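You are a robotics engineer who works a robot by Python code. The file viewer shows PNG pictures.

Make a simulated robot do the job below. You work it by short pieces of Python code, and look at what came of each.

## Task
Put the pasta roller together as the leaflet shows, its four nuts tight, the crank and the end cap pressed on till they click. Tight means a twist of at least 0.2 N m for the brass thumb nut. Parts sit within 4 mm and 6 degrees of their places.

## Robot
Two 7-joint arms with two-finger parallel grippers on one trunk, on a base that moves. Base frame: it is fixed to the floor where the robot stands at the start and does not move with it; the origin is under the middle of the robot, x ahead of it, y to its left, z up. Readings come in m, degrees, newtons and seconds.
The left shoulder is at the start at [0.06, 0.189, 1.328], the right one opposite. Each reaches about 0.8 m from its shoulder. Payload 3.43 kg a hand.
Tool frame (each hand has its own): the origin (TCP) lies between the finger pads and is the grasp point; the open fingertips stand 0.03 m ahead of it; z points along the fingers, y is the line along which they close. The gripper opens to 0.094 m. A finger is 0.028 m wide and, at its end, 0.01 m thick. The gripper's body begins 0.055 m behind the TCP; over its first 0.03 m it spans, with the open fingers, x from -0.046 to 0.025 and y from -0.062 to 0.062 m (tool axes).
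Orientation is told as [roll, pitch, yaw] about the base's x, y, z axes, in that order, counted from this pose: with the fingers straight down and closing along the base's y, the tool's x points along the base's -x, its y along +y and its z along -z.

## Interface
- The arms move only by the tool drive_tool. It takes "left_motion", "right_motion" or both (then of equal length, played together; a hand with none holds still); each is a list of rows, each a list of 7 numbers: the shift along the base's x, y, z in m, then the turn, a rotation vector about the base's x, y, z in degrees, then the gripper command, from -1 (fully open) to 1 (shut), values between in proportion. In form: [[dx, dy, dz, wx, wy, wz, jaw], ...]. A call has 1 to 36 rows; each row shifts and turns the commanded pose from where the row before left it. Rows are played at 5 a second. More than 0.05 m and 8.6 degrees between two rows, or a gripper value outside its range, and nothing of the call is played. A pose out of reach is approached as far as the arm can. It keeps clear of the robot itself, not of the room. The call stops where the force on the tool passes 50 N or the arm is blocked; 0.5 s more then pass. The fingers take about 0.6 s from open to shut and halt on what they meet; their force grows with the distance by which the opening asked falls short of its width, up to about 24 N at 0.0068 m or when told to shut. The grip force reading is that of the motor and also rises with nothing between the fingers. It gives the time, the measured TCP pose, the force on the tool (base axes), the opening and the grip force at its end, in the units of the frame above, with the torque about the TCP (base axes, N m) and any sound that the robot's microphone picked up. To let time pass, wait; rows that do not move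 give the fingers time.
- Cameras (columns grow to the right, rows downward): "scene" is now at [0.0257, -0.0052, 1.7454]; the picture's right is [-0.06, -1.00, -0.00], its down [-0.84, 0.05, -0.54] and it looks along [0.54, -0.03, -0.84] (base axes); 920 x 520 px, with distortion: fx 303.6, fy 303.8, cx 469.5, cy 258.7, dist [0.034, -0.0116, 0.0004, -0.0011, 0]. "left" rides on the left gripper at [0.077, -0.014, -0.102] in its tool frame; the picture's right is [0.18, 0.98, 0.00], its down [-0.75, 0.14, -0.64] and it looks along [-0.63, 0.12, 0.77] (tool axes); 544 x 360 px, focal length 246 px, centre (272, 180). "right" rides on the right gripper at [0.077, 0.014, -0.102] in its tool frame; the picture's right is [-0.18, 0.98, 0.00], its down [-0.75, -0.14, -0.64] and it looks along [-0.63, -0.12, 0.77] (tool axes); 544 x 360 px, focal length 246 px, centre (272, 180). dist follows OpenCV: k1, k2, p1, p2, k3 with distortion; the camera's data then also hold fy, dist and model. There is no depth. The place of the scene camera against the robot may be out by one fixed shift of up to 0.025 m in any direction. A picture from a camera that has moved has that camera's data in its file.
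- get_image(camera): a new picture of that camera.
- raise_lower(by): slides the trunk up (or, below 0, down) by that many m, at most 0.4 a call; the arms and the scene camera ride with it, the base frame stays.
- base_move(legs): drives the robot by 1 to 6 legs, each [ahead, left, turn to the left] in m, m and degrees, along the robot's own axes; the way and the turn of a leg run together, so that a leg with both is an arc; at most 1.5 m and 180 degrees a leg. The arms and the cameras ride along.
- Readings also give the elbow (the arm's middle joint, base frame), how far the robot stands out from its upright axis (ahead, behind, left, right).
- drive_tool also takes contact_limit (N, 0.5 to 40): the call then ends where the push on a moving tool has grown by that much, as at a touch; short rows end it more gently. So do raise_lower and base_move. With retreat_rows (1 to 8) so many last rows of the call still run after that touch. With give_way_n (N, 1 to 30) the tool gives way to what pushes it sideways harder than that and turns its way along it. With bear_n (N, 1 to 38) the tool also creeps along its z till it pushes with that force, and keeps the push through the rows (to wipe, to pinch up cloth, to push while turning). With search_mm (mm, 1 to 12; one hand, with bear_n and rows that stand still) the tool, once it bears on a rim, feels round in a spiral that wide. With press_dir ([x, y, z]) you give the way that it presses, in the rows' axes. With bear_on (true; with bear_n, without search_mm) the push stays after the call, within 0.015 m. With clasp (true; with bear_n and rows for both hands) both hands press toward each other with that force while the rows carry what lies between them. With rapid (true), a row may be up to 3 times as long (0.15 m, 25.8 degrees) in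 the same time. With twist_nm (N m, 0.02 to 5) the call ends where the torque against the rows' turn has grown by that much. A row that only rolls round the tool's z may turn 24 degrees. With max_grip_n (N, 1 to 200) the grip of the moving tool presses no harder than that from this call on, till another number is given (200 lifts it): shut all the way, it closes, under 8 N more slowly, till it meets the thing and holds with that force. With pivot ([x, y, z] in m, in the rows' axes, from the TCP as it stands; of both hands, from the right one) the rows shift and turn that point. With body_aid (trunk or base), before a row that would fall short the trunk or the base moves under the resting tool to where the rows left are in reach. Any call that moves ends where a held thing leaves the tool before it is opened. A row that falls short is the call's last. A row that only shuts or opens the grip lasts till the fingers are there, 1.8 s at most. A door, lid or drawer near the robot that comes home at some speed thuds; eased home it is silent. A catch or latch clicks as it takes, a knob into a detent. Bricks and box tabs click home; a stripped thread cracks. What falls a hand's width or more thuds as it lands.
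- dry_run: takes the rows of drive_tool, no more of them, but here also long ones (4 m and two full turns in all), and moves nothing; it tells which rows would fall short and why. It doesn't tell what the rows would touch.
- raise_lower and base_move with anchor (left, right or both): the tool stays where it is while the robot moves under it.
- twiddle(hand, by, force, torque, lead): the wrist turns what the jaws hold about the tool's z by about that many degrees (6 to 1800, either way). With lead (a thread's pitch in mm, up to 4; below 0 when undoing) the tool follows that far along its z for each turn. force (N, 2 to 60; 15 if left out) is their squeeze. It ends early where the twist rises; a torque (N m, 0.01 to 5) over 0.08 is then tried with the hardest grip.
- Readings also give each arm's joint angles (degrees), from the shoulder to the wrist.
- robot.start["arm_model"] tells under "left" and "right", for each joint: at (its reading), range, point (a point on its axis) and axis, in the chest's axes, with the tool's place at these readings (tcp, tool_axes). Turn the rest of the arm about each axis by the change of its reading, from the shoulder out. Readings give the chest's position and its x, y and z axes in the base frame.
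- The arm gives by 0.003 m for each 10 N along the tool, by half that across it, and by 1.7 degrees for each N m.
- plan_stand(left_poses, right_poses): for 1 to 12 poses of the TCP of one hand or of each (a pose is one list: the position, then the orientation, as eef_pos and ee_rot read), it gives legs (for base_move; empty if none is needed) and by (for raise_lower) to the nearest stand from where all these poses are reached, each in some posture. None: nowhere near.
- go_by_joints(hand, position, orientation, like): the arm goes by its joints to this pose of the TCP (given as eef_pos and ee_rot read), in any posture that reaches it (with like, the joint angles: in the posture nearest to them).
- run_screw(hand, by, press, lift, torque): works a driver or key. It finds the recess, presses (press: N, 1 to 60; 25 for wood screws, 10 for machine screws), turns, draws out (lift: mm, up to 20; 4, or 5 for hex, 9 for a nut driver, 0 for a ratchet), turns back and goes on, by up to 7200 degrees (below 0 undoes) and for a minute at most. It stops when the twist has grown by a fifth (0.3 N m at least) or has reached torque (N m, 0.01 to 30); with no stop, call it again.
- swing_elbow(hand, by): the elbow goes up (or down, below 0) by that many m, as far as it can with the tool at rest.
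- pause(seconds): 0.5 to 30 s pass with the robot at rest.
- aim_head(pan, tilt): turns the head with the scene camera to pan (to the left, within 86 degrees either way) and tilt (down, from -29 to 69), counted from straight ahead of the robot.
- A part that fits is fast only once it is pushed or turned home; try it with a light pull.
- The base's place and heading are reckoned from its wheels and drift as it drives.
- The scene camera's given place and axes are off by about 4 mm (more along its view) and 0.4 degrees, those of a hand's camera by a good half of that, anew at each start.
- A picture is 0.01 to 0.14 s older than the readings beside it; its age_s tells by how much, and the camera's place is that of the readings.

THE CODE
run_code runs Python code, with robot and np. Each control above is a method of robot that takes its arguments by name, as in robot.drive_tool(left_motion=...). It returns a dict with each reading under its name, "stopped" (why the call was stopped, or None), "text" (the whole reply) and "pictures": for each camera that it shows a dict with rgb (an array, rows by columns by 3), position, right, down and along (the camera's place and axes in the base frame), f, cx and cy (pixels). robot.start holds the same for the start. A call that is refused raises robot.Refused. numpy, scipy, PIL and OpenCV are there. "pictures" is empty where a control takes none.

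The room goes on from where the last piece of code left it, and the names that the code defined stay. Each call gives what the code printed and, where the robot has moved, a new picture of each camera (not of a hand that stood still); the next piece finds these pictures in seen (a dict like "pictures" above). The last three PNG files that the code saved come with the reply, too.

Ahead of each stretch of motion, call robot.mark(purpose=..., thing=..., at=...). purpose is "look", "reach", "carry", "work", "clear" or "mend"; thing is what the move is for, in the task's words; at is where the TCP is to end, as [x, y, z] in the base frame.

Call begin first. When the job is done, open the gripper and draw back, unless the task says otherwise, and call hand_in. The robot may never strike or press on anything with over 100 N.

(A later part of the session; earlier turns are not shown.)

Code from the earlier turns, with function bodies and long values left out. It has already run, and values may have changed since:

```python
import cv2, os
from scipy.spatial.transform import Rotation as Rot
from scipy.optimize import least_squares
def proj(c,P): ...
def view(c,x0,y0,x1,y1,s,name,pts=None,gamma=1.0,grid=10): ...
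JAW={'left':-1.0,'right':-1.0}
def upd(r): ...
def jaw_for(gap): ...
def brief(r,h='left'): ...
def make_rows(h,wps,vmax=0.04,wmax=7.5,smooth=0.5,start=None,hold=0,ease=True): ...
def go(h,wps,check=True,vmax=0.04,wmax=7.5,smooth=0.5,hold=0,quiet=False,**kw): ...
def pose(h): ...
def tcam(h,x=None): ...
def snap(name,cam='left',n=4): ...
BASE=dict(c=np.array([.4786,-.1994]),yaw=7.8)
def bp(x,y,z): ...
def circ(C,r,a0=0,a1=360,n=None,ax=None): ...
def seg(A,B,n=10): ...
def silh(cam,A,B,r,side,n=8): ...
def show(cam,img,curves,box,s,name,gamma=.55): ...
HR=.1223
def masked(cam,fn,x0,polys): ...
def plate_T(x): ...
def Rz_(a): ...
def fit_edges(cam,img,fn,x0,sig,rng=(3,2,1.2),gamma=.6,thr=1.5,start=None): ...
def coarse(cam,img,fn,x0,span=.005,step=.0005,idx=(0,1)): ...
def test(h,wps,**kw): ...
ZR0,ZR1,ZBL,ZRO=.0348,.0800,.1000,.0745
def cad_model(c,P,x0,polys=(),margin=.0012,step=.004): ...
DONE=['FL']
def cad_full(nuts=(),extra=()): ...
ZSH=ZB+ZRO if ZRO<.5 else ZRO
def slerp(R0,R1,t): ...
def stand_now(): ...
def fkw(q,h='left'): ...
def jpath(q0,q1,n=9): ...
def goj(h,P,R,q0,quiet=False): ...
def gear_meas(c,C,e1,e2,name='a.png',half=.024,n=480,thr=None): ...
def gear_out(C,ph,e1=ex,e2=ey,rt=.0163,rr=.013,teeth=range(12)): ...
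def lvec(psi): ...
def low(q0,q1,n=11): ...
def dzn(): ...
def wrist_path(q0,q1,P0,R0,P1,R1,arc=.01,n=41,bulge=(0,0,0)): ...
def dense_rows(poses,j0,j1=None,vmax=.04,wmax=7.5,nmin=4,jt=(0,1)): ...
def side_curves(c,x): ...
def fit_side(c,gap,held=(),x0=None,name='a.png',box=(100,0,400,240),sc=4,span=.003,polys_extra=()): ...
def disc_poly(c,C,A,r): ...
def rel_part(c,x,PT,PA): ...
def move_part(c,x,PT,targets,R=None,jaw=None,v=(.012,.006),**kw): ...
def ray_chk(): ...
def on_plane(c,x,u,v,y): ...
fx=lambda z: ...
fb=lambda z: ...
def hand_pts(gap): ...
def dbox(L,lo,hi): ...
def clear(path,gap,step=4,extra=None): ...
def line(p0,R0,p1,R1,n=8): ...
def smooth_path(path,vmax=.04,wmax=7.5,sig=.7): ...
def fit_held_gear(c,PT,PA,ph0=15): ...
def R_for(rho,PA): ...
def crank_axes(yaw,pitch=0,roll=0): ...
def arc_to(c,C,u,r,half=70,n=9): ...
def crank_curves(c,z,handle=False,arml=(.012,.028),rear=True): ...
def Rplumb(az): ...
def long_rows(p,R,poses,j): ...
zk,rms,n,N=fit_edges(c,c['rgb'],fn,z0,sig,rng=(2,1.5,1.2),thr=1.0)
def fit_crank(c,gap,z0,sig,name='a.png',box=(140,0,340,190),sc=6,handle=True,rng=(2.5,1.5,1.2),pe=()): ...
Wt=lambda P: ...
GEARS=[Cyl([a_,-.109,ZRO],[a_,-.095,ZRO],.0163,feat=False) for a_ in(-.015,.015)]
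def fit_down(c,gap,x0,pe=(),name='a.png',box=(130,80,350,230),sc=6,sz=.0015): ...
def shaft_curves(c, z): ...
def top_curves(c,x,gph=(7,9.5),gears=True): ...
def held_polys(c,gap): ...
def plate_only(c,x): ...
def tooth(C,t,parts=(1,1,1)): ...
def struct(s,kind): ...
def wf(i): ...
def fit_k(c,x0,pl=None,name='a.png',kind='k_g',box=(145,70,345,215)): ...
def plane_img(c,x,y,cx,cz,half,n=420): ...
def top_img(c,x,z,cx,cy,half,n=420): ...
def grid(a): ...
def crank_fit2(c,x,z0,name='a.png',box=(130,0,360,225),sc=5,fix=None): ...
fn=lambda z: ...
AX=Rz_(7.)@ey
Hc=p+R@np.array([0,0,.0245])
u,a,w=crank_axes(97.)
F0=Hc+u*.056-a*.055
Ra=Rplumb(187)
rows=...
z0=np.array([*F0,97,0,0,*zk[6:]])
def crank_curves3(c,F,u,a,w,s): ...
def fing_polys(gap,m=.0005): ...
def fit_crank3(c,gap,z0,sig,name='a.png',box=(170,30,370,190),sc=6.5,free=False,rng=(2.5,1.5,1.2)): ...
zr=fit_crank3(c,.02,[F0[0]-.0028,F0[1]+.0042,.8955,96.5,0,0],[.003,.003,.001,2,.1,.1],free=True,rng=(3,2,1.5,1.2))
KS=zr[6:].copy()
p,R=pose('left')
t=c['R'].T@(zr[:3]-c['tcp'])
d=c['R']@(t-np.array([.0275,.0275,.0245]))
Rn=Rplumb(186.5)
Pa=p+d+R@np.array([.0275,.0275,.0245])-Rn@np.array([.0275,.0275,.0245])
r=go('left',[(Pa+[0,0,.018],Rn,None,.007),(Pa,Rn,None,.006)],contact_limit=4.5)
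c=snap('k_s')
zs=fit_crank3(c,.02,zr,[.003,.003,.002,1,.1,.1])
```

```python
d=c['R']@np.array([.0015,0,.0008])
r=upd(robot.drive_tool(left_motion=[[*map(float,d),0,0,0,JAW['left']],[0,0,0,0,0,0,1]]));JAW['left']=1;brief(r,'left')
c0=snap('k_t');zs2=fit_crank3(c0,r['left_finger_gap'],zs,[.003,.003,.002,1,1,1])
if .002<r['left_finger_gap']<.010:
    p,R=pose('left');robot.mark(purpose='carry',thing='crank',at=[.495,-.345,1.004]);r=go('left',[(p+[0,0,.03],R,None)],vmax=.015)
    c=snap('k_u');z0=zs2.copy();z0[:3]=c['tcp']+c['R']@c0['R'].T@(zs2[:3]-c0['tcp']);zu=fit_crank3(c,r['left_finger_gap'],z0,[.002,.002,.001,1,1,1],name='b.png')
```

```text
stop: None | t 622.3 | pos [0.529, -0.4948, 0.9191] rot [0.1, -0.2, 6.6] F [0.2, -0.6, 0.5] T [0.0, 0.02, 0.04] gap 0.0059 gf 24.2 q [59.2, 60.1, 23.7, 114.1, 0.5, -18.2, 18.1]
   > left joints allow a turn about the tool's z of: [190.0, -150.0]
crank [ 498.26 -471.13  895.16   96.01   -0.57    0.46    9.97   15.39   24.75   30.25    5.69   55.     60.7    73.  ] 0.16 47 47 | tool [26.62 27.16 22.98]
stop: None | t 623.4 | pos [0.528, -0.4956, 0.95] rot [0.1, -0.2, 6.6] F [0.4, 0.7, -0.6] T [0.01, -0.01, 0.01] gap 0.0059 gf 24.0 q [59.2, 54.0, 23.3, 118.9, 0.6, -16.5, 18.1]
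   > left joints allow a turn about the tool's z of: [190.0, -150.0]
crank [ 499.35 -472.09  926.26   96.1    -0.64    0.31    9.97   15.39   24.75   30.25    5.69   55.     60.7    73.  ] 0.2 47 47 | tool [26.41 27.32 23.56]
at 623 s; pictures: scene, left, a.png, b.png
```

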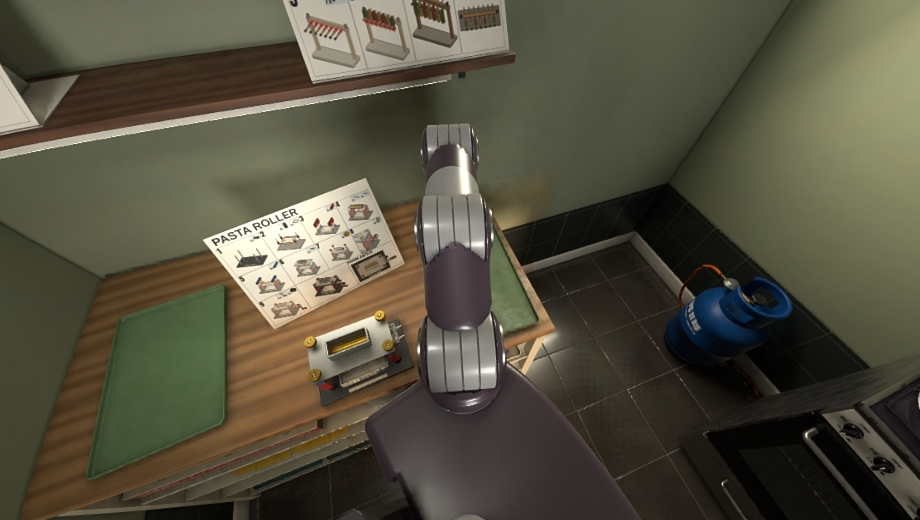

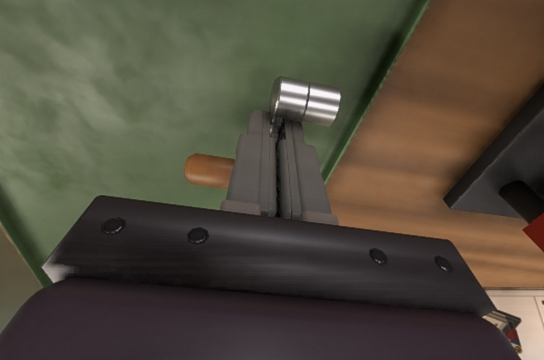

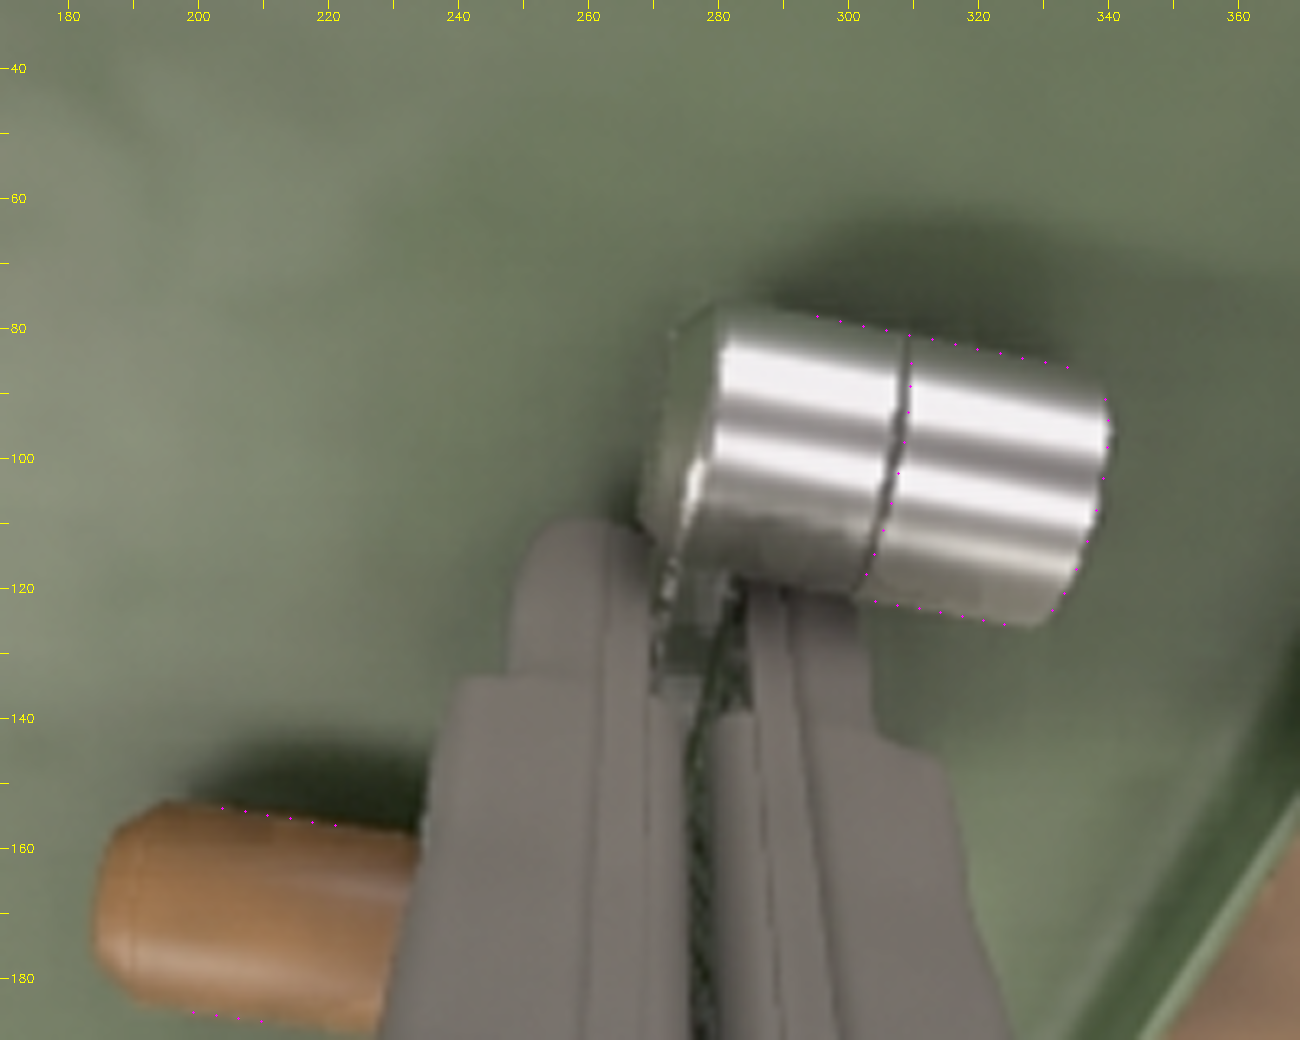

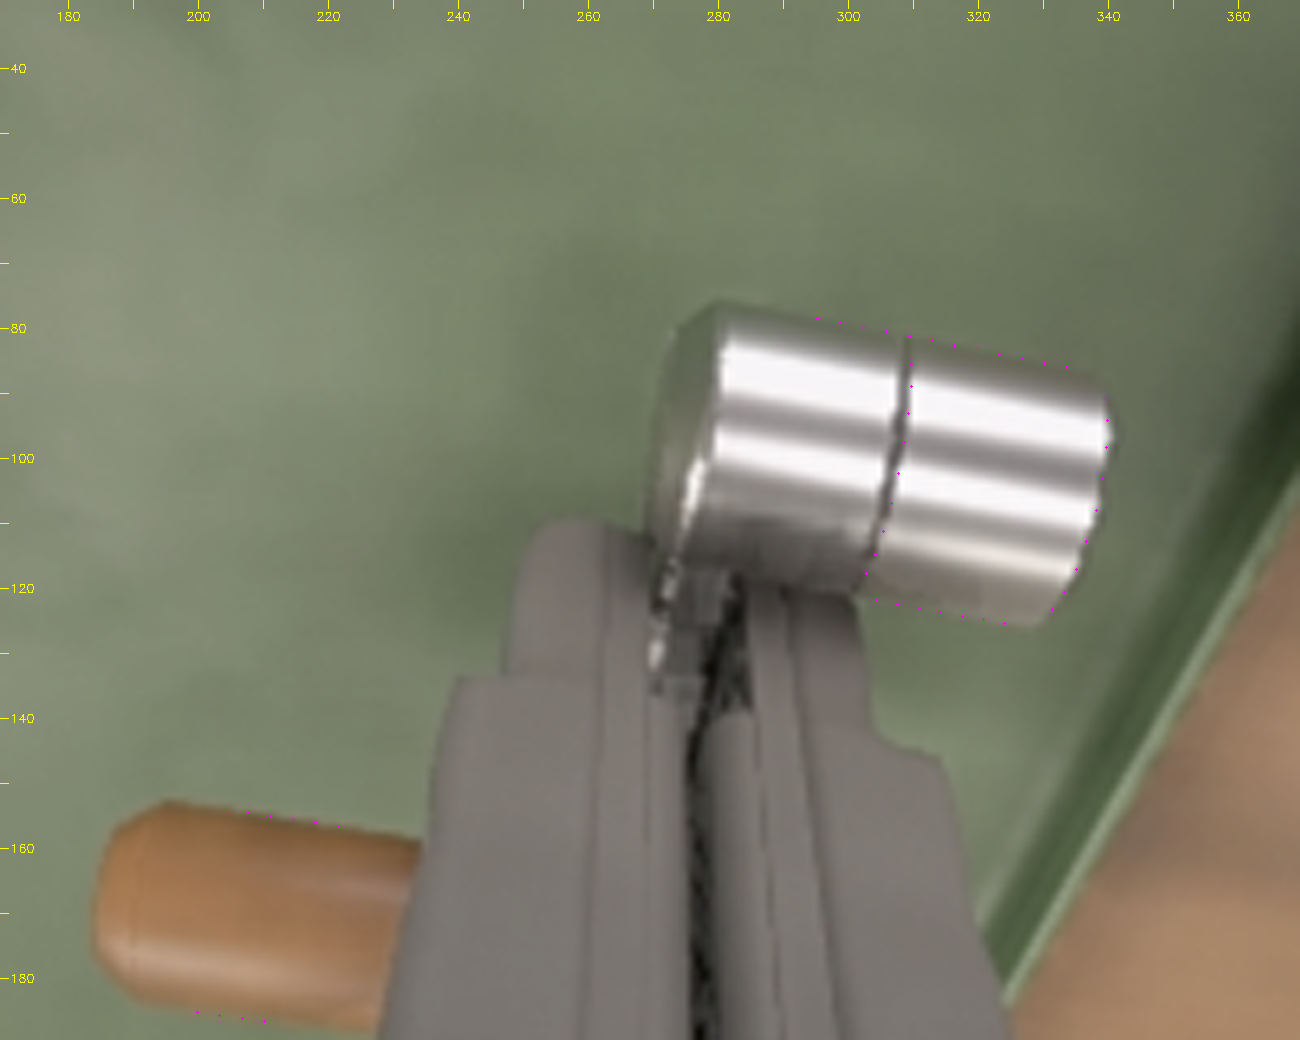

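```python
KT=np.array([.0263,.0273,.0238]);KA=np.array([0,1.,0])
Rr=Rot.from_rotvec(-AX*np.radians(25)).as_matrix();Rk=Rr@Rplumb(187);Pk=bp(-.0162,-.138,ZSH+.0003)-Rk@KT
p,R=pose('left');wps=[(Pk-AX*.03+[.002,0,.002],slerp(R,Rk,.95),None),(Pk,Rk,None,.015)]
clear(line(p,R,wps[0][0],wps[0][1],4)+line(Pk,Rk,Pk+AX*.027,Rk,2),.006,step=1)
print(test('left',wps+[(Pk+AX*.03,Rk,None)]))
robot.mark(purpose='carry',thing='crank',at=[float(v) for v in Pk+AX*.026])
r=go('left',wps)
c=snap('k_v');x0=np.array([*BASE['c'],BASE['yaw'],.896,0,0])
show(c,c['rgb'],cad_model(c,cad_full(DONE,GEARS),x0)(x0),(170,0,544,260),3.7,'a.png',gamma=.7)
```

```text
0 [ 0.529 -0.496  0.95 ] low 0.92 {'frame': 132, 'plate': 155, 'shafts': 104}
1 [ 0.52  -0.464  0.969] low 0.937 {'frame': 99, 'plate': 133, 'shafts': 77}
2 [ 0.511 -0.433  0.987] low 0.955 {'frame': 68, 'plate': 111, 'shafts': 59}
3 [ 0.502 -0.401  1.006] low 0.973 {'frame': 44, 'plate': 98, 'shafts': 49}
4 [ 0.497 -0.371  1.004] low 0.971 {'frame': 25, 'plate': 81, 'shafts': 19}
5 [ 0.493 -0.344  1.004] low 0.971 {'frame': 20, 'plate': 74, 'shafts': 0}
(8, 'every row is in reach')
stop: None | t 626.2 | pos [0.4974, -0.3716, 1.0039] rot [-0.1, -24.8, 6.8] F [0.5, 0.0, -1.2] T [-0.01, 0.02, -0.02] gap 0.0059 gf 24.2 q [97.6, 47.1, 35.2, 134.7, -9.5, -60.8, -13.3]
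   > left joints allow a turn about the tool's z of: [160.0, -180.0]
at 626 s; pictures: scene, left, a.png
```

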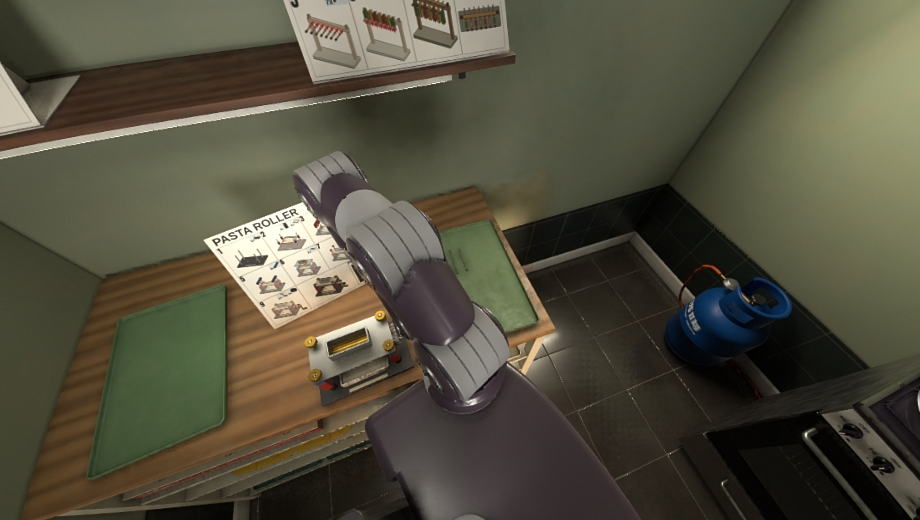

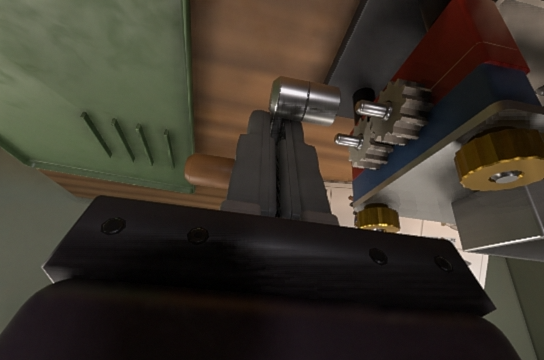

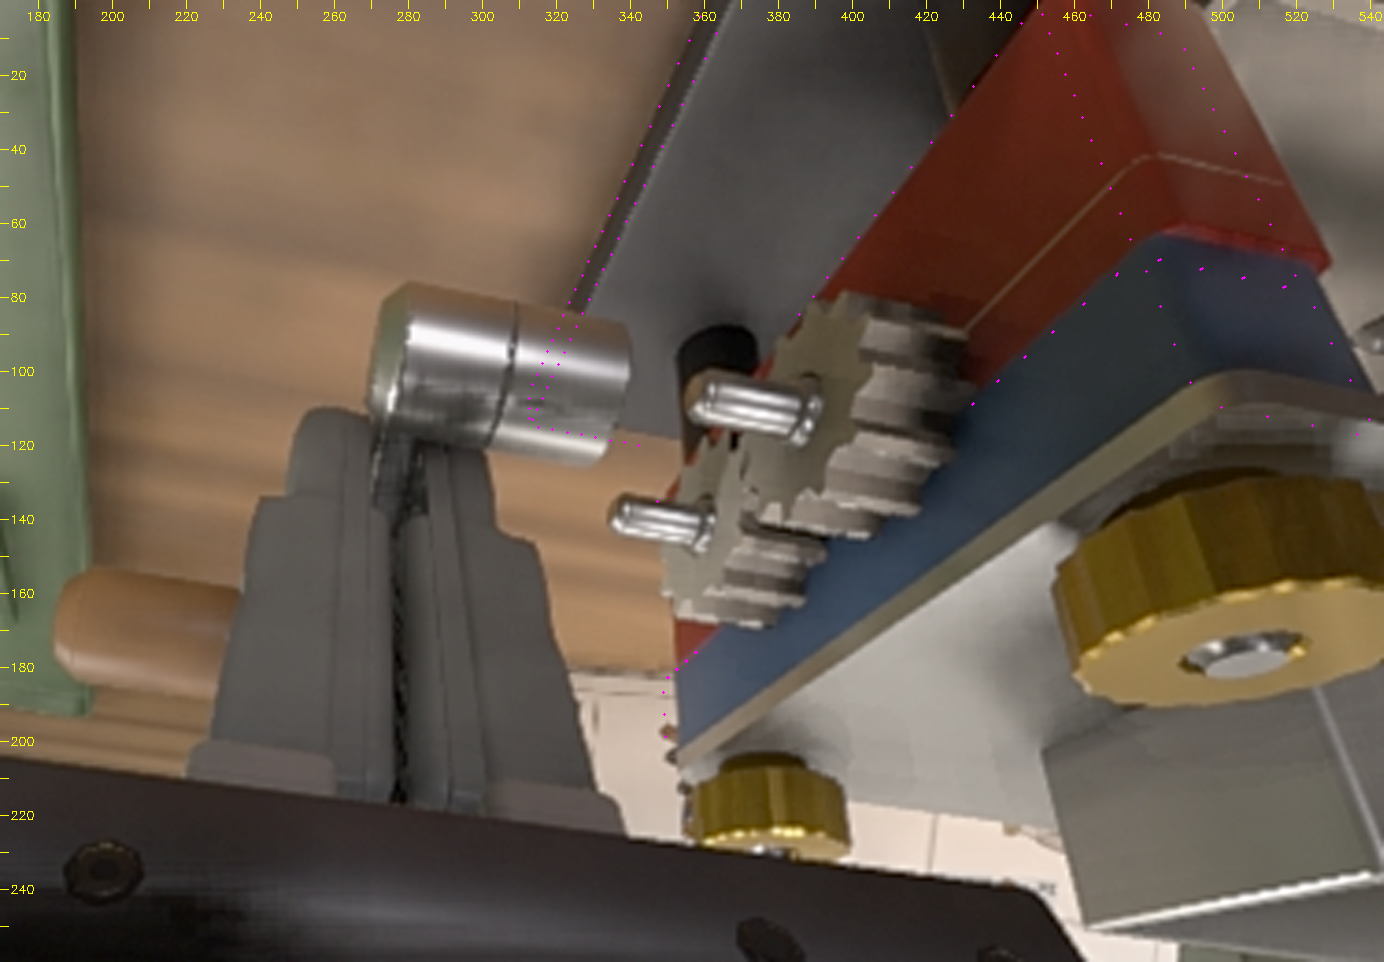

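```python
def curves_v(c,x,tipy=(-.124,-.113)):
    O,R=plate_T(x);W=lambda p:O+np.array(p)@R.T;yb=-.0943+x[6]
    L=[((-.0,-.11955,0),(.055,-.11955,0),20),((.07445,-.115,0),(.07445,-.098,0),10),((-.05,yb,ZR0),(.02,yb,ZR0),24),((-.052,yb,ZR1),(-.035,yb,ZR1),12),((.034,yb,ZR1),(.052,yb,ZR1),8),((-.0557+x[7],-.092,ZR1),(-.0557+x[7],-.077,ZR1),10),((.0545,yb,.07),(.0545,yb,.098),10)]
    o=[seg(W(a),W(b),n) for a,b,n in L]
    for a,zz in((-.0159+x[8],.0742),(.0145+x[9],.0742)):
        o+=[silh(c,W((a,tipy[0],zz)),W((a,tipy[1],zz)),.0035,s,12) for s in(-1,1)]
    return o
hubv=np.float32([[268,72],[345,84],[338,128],[268,122]])
P_=[(( -.0159,-.1257,.0742),(361.5,106.5)),((.0145,-.1255,.0742),(338.5,138.5)),((-.0557,-.0943,ZR1),(483,61)),((.0545,-.0943,ZR1),(353,181)),((.0545,-.0963,.1),(353,204))]
f=lambda x:np.r_[np.concatenate([proj(c,plate_T([*x,0,0])[0]+plate_T([*x,0,0])[1]@np.array(P))-uv for P,uv in P_]),(x[2]-7)/.2]
s=least_squares(f,[.479,-.2067,7,.896],x_scale=[.001,.001,1,.001]);print(s.x,s.fun.round(1))
def fit_v(c,x0,name='a.png',box=(300,0,544,230),tipy=(-.124,-.113),rng=(3,2,1.5,1.2)):
    x0=np.r_[x0[:4],0,0,0,0,0,0];F=masked(c,lambda x:curves_v(c,x,tipy),x0,fing_polys(.006)+[hubv])
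    x,rms,n,N=fit_edges(c,c['rgb'],F,x0,[.004,.004,.3,.003,.15,.15,.0004,.0006,.0003,.0003],rng=rng,thr=.8)
    print('fit',(x*[1e3,1e3,1,1e3,1,1,1e3,1e3,1e3,1e3]).round(2),round(rms,2),n,N)
    O,R=plate_T(x);hp=c['tcp']+c['R']@KT;hx=[silh(c,hp,hp+c['R']@KA*.03,.0035,s,8) for s in(-1,1)]
    if name: show(c,c['rgb'],F(x),box,5,name,gamma=.6);show(c,c['rgb'],hx,(320,80,400,135),14,'b.png',gamma=.5)
    return x
xv=fit_v(c,s.x);rel_part(c,xv,KT,KA)
```

```text
[ 0.4779 -0.2034  7.0324  0.8923] [-2.2 -0.2 -1.6 -0.   1.6  1.8  1.4 -1.8  0.6 -1.5  0.2]
fit [ 479.21 -204.95    6.8   892.34    0.28   -0.16    0.73   -0.35   -0.21   -0.19] 0.34 124 125
part face (plate mm) [ -15.46 -138.92   77.94] axis lean x,z deg [-0.01 -0.5 ]
at 626 s; pictures: a.png, b.png
```

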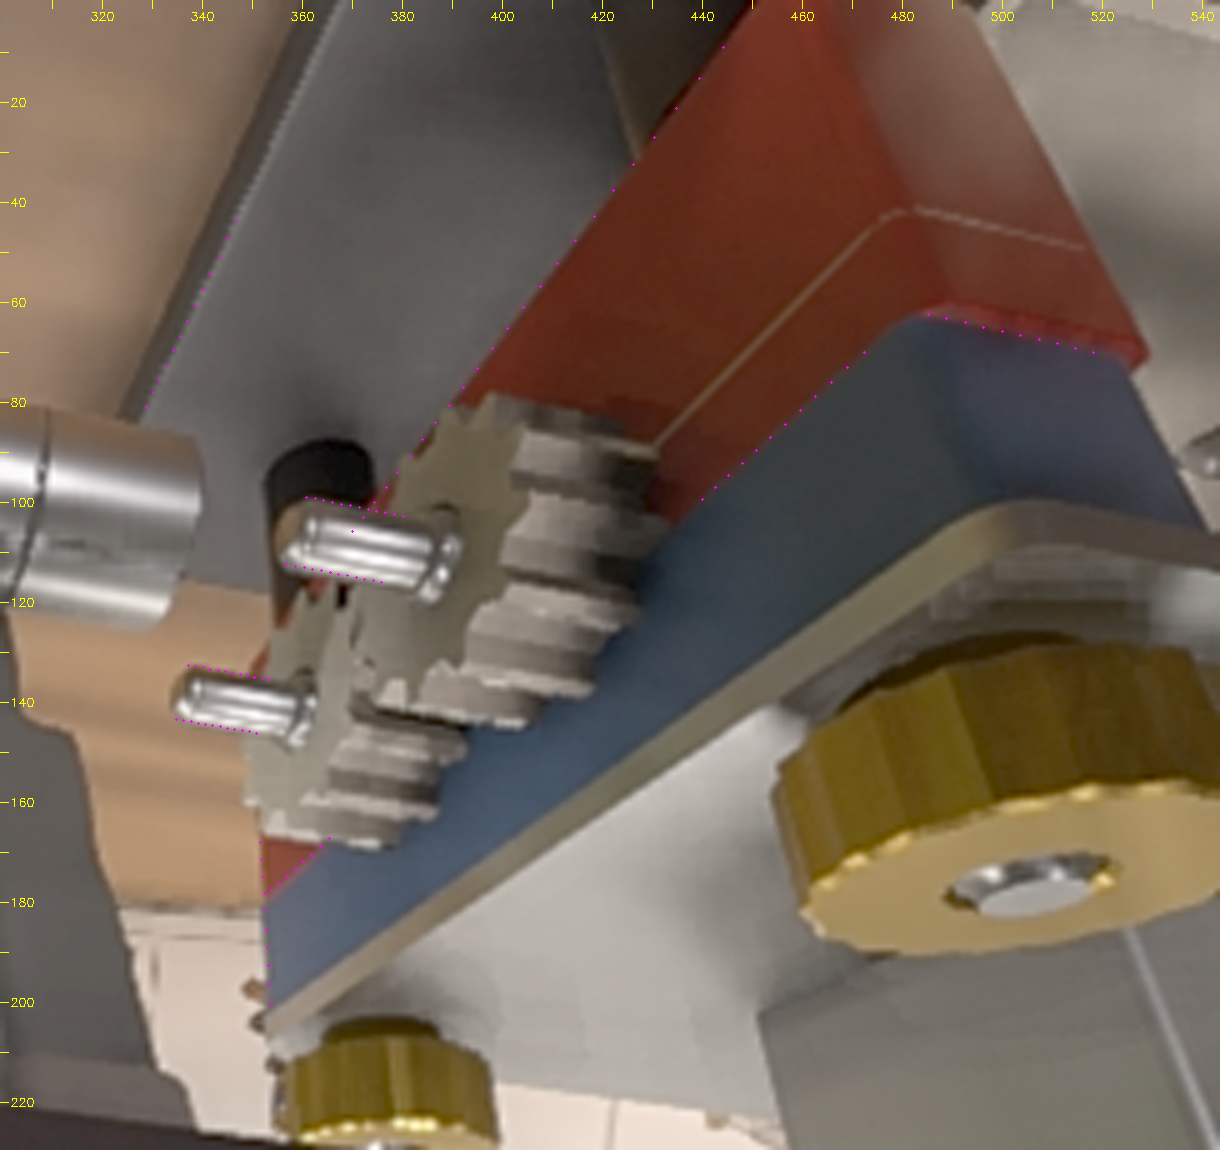

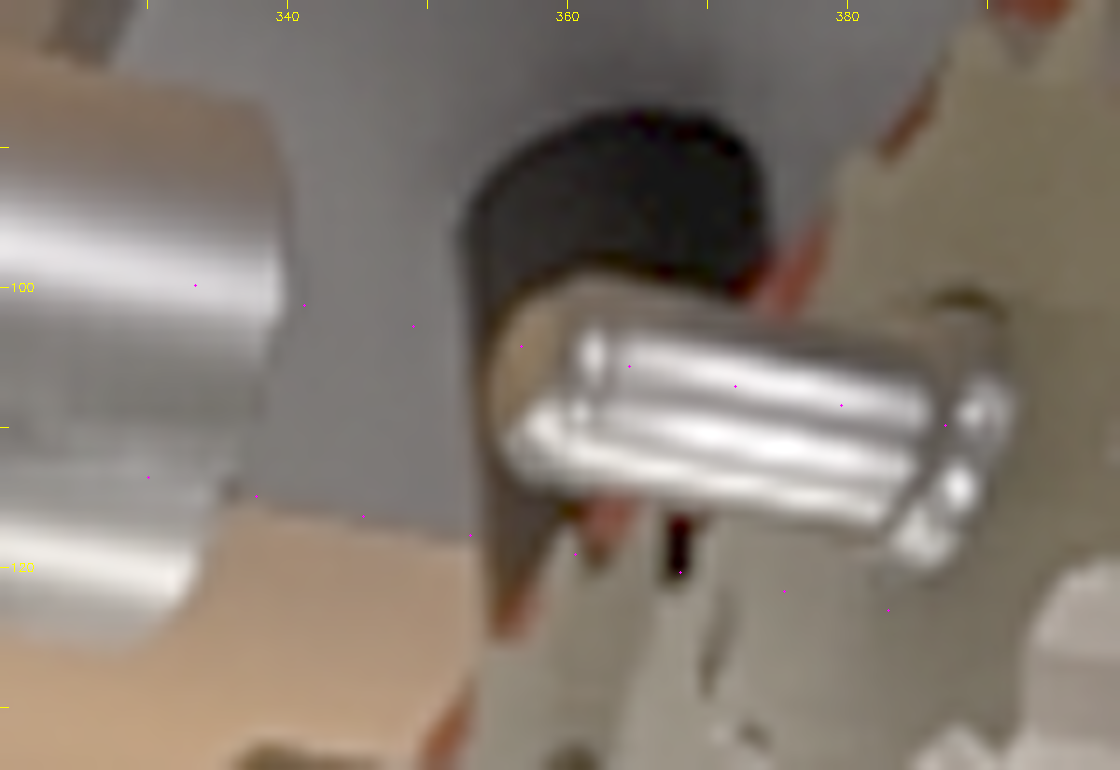

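```python
O,R_=plate_T(xv);W=lambda p:O+np.array(p)@R_.T
cv=[circ(W((-.042,-.085,HR)),.003,n=20),circ(W((.042,-.085,HR)),.003,n=12),circ(W((-.042,-.085,.121)),.0135,n=40),circ(W((.042,-.085,.121)),.0135,n=24),
    seg(W((-.054,-.0971,.104)),W((.054,-.0971,.104)),40),seg(W((-.054,-.0971,.100)),W((.054,-.0971,.100)),40),seg(W((-.021,-.048,.133)),W((.021,-.048,.133)),20),seg(W((-.021,-.048,.133)),W((-.021,-.02,.133)),10),seg(W((.021,-.048,.104)),W((.021,-.048,.133)),10),
    seg(W((-.054,-.0943,.0695)),W((-.025,-.0943,.0695)),14),seg(W((-.0557,-.092,.0695)),W((-.0557,-.076,.0695)),10)]
show(c,c['rgb'],cv,(340,20,544,260),5.2,'a.png',gamma=.6)
view(c,475,160,535,195,16,'b.png',gamma=.7)
```

```text
at 626 s; pictures: a.png, b.png
```

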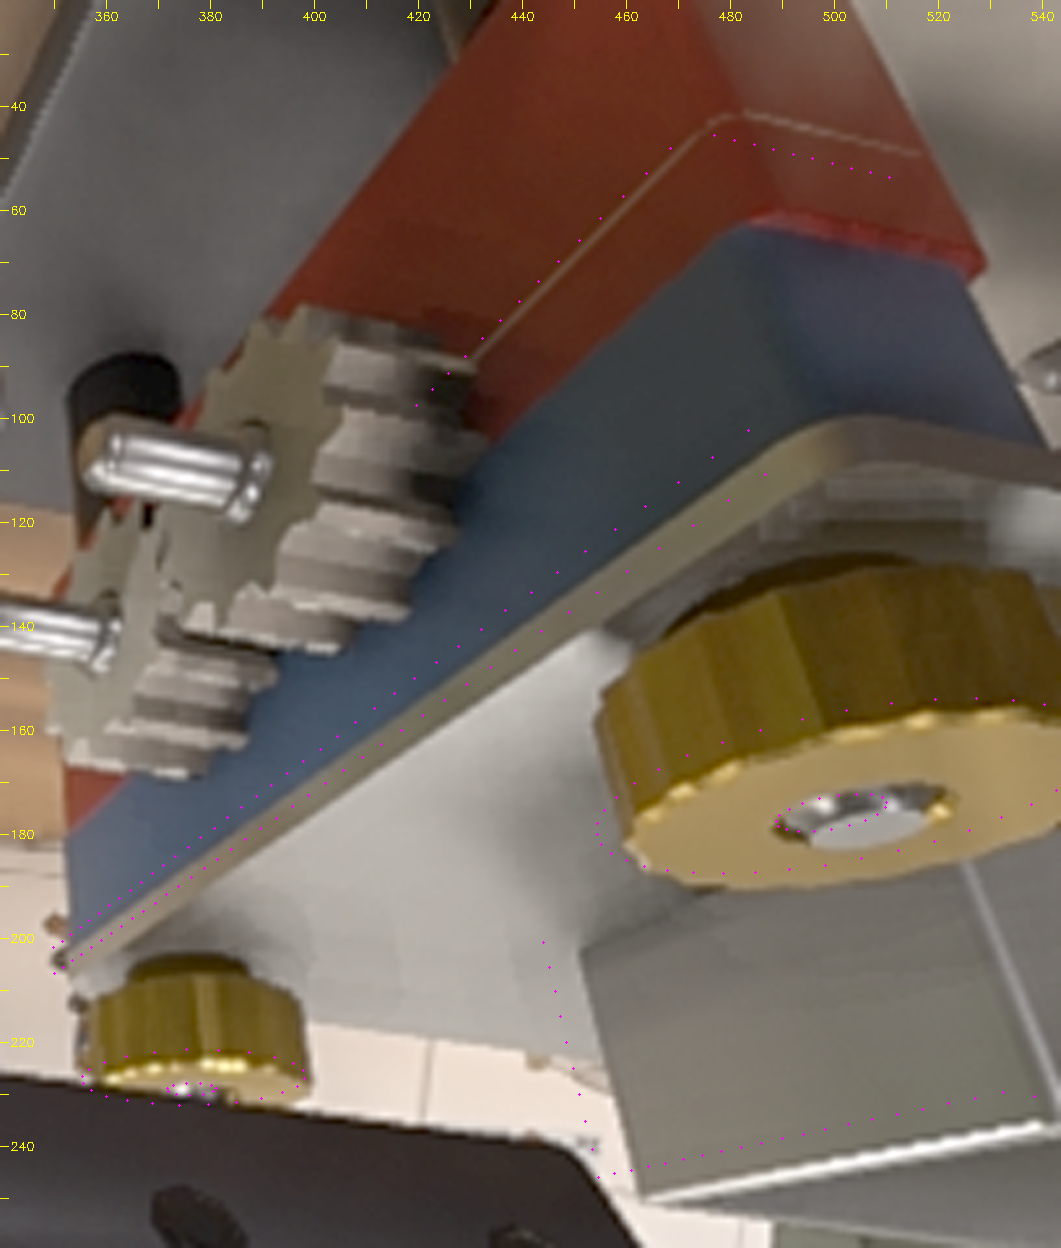

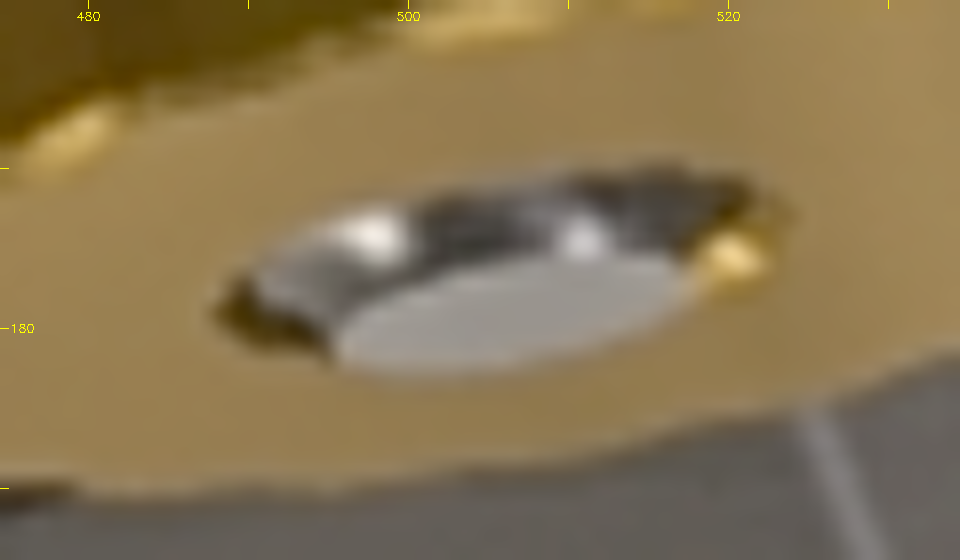

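```python
def curves_v(c,x,tipy=(-.124,-.113)):
    O,R=plate_T(x);W=lambda p:O+np.array(p)@R.T;yb=-.0943+x[6];cx,cy=x[7],x[10]
    L=[((-.0,-.11955,0),(.055,-.11955,0),14),((.07445,-.115,0),(.07445,-.098,0),8),((-.05,yb,ZR0),(.02,yb,ZR0),16),((-.052,yb,ZR1),(-.035,yb,ZR1),8),((.034,yb,ZR1),(.052,yb,ZR1),6),
       ((-.05+cx,-.0971+cy,.100),(.05+cx,-.0971+cy,.100),16),((-.03+cx,-.0971+cy,.104),(.05+cx,-.0971+cy,.104),12),((.021+cx,-.048+cy,.107),(.021+cx,-.048+cy,.130),8)]
    o=[seg(W(a),W(b),n) for a,b,n in L]+[circ(W((-.042,-.085,HR)),.003,n=20)]
    for a,zz in((-.0159+x[8],.0742),(.0145+x[9],.0742)):
        o+=[silh(c,W((a,tipy[0],zz)),W((a,tipy[1],zz)),.0035,s,12) for s in(-1,1)]
    return o
P_=[(( -.0159,-.1257,.0742),(359.3,106.3)),((.0145,-.1255,.0742),(337,138.3)),((-.0557,-.0943,.0695),(480,40.5)),((.0545,-.0943,ZR1),(353,181)),((-.042,-.085,HR),(506.6,179.1)),((.021,-.048,.133),(462.5,250.5)),((.021,-.048,.104),(451,202)),((.042,-.085,HR),(377.5,231.5))]
f=lambda x:np.r_[np.concatenate([proj(c,plate_T(x)[0]+plate_T(x)[1]@np.array(P))-uv for P,uv in P_]),(x[2]-7)/.3,x[4:]/.2]
s=least_squares(f,[.479,-.2067,7,.896,0,0],x_scale=[.001,.001,1,.001,1,1]);print(s.x,s.fun.round(1));rel_part(c,s.x,KT,KA)
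def fit_v(c,xs0,name='a.png',box=(300,0,544,260),tipy=(-.124,-.113),rng=(3,2,1.5,1.2),st=None):
    x0=np.r_[xs0[:4],0,0,0,0,0,0,0];x1=x0.copy();x1[:len(xs0)]=xs0;F=masked(c,lambda x:curves_v(c,x,tipy),x1,fing_polys(.006)+[hubv])
    x,rms,n,N=fit_edges(c,c['rgb'],F,x0,[.004,.004,.4,.003,.25,.25,.0005,.0006,.0003,.0003,.0006],rng=rng,thr=.8,start=x1)
    print('fit',(x*[1e3,1e3,1,1e3,1,1,1e3,1e3,1e3,1e3,1e3]).round(2),round(rms,2),n,N)
    O,R=plate_T(x);hp=c['tcp']+c['R']@KT;hx=[silh(c,hp,hp+c['R']@KA*.03,.0035,s,16) for s in(-1,1)]
    if name: show(c,c['rgb'],F(x),box,4.6,name,gamma=.6);show(c,c['rgb'],hx,(320,80,400,135),14,'b.png',gamma=.5)
    return x
xv=fit_v(c,s.x);rel_part(c,xv,KT,KA)
```

```text
[ 0.475  -0.2055  7.3537  0.8949  0.1895  0.0244] [-1.3 -0.6 -1.4  0.3 -0.4  1.2  1.  -0.9  2.4 -0.1 -1.8 -1.3 -1.6  0.7  2.2  0.1  1.2  0.9  0.1]
part face (plate mm) [ -12.84 -138.82   75.21] axis lean x,z deg [ 0.55 -0.44]
fit [ 474.29 -206.64    7.44  895.      0.22    0.34    0.24   -0.89    0.15   -0.24    0.88] 0.32 139 142
part face (plate mm) [ -12.6  -137.71   75.17] axis lean x,z deg [ 0.64 -0.5 ]
at 626 s; pictures: a.png, b.png
```

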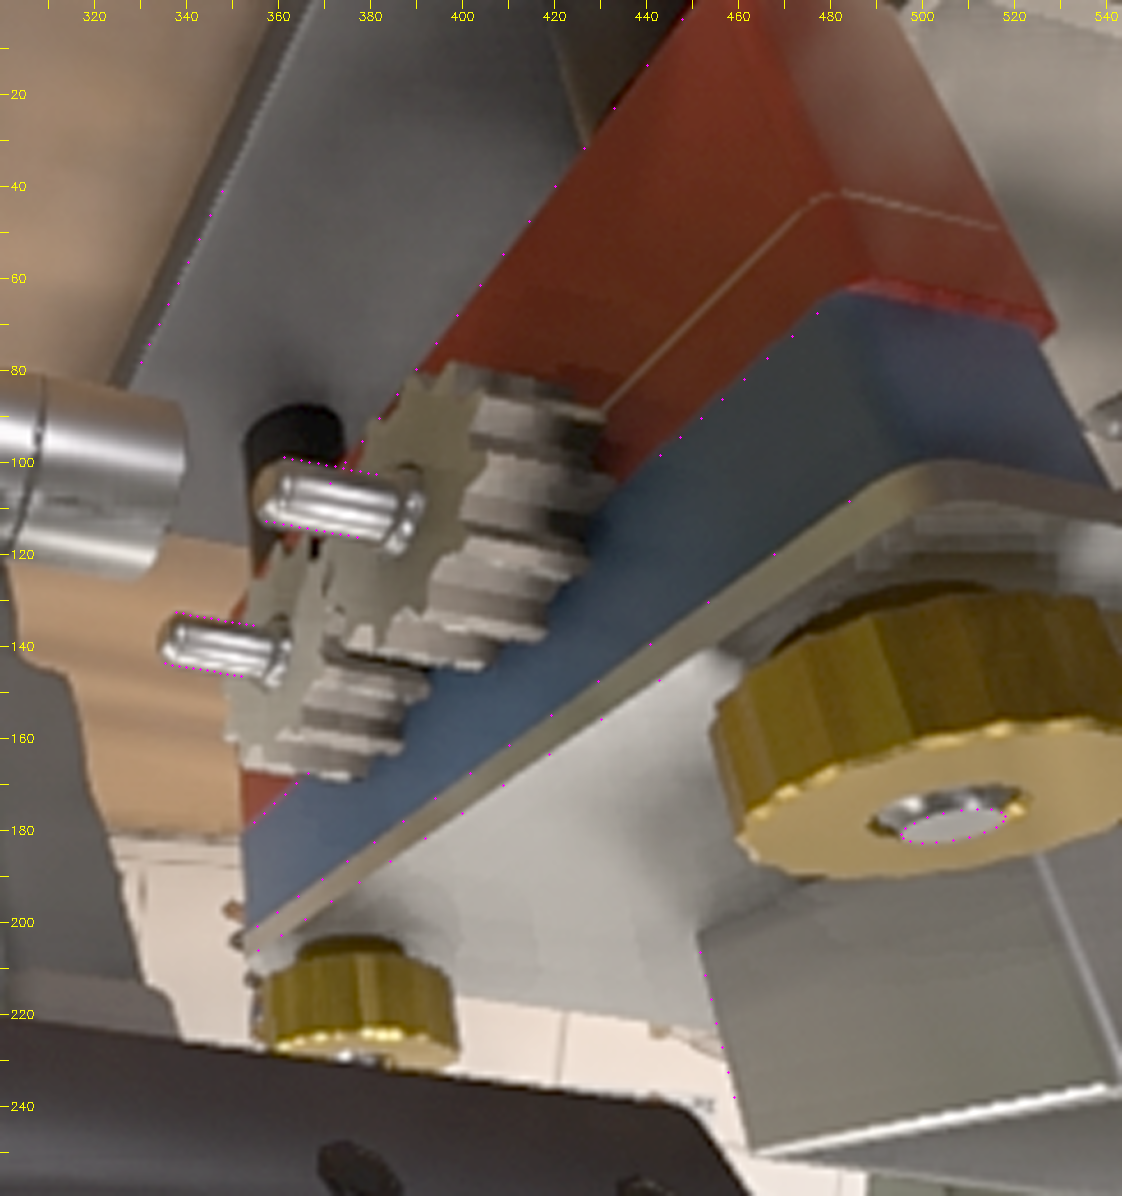

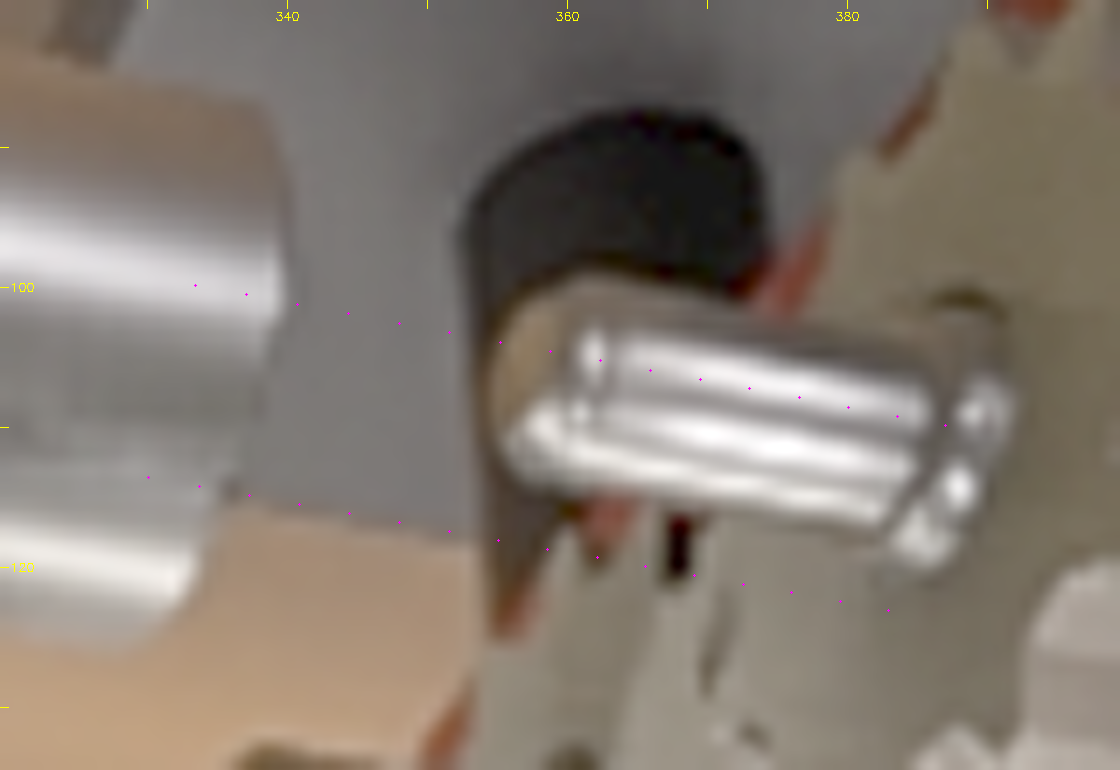

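```python
Rp_=Rz_(7.0);p0=pose('left')[0]
robot.mark(purpose='work',thing='crank',at=[float(v) for v in p0+Rp_@[-.0028,.026,-.0012]])
rows=[[*map(float,Rp_@v),0,0,0,1] for v in[(-.0018,.003,-.0008),(-.0011,.003,-.0004)]+[(0,.0025,0)]*6]
r=upd(robot.drive_tool(left_motion=rows,contact_limit=4));brief(r,'left');print('went',Rp_.T@(pose('left')[0]-p0)*1e3)
c=snap('k_w');x_=coarse(c,c['rgb'],masked(c,lambda x:curves_v(c,x),xv,fing_polys(.006)+[hubv]),xv,.002);xv=fit_v(c,x_,box=(260,0,544,260));rel_part(c,xv,KT,KA)
```

```text
stop: stopped in row 7 (left hand): the force on the tool changed by as much as was asked; the commanded pose now lies on the row's line, as far along as the tool got | t 628.1 | pos [0.4924, -0.358, 1.0015] rot [-0.1, -24.8, 6.8] F [0.2, -0.5, -1.4] T [0.01, 0.02, -0.01] gap 0.0059 gf 24.0 q [103.2, 47.2, 35.1, 134.2, -12.1, -59.7, -17.0]
   > left joints allow a turn about the tool's z of: [150.0, -190.0]
   > stopped in row 7 (left hand): the force on the tool changed by as much as was asked; the commanded pose now lies on the row's line, as far along as the tool got
went [-2.7489 12.7624 -0.6167]
fit [ 474.86 -207.84    7.54  896.03    0.15    0.33   -0.61   -0.55   -0.39    0.11    0.72] 0.32 109 119
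part face (plate mm) [ -15.78 -123.69   73.29] axis lean x,z deg [ 0.79 -0.41]
at 628 s; pictures: scene, left, a.png, b.png
```

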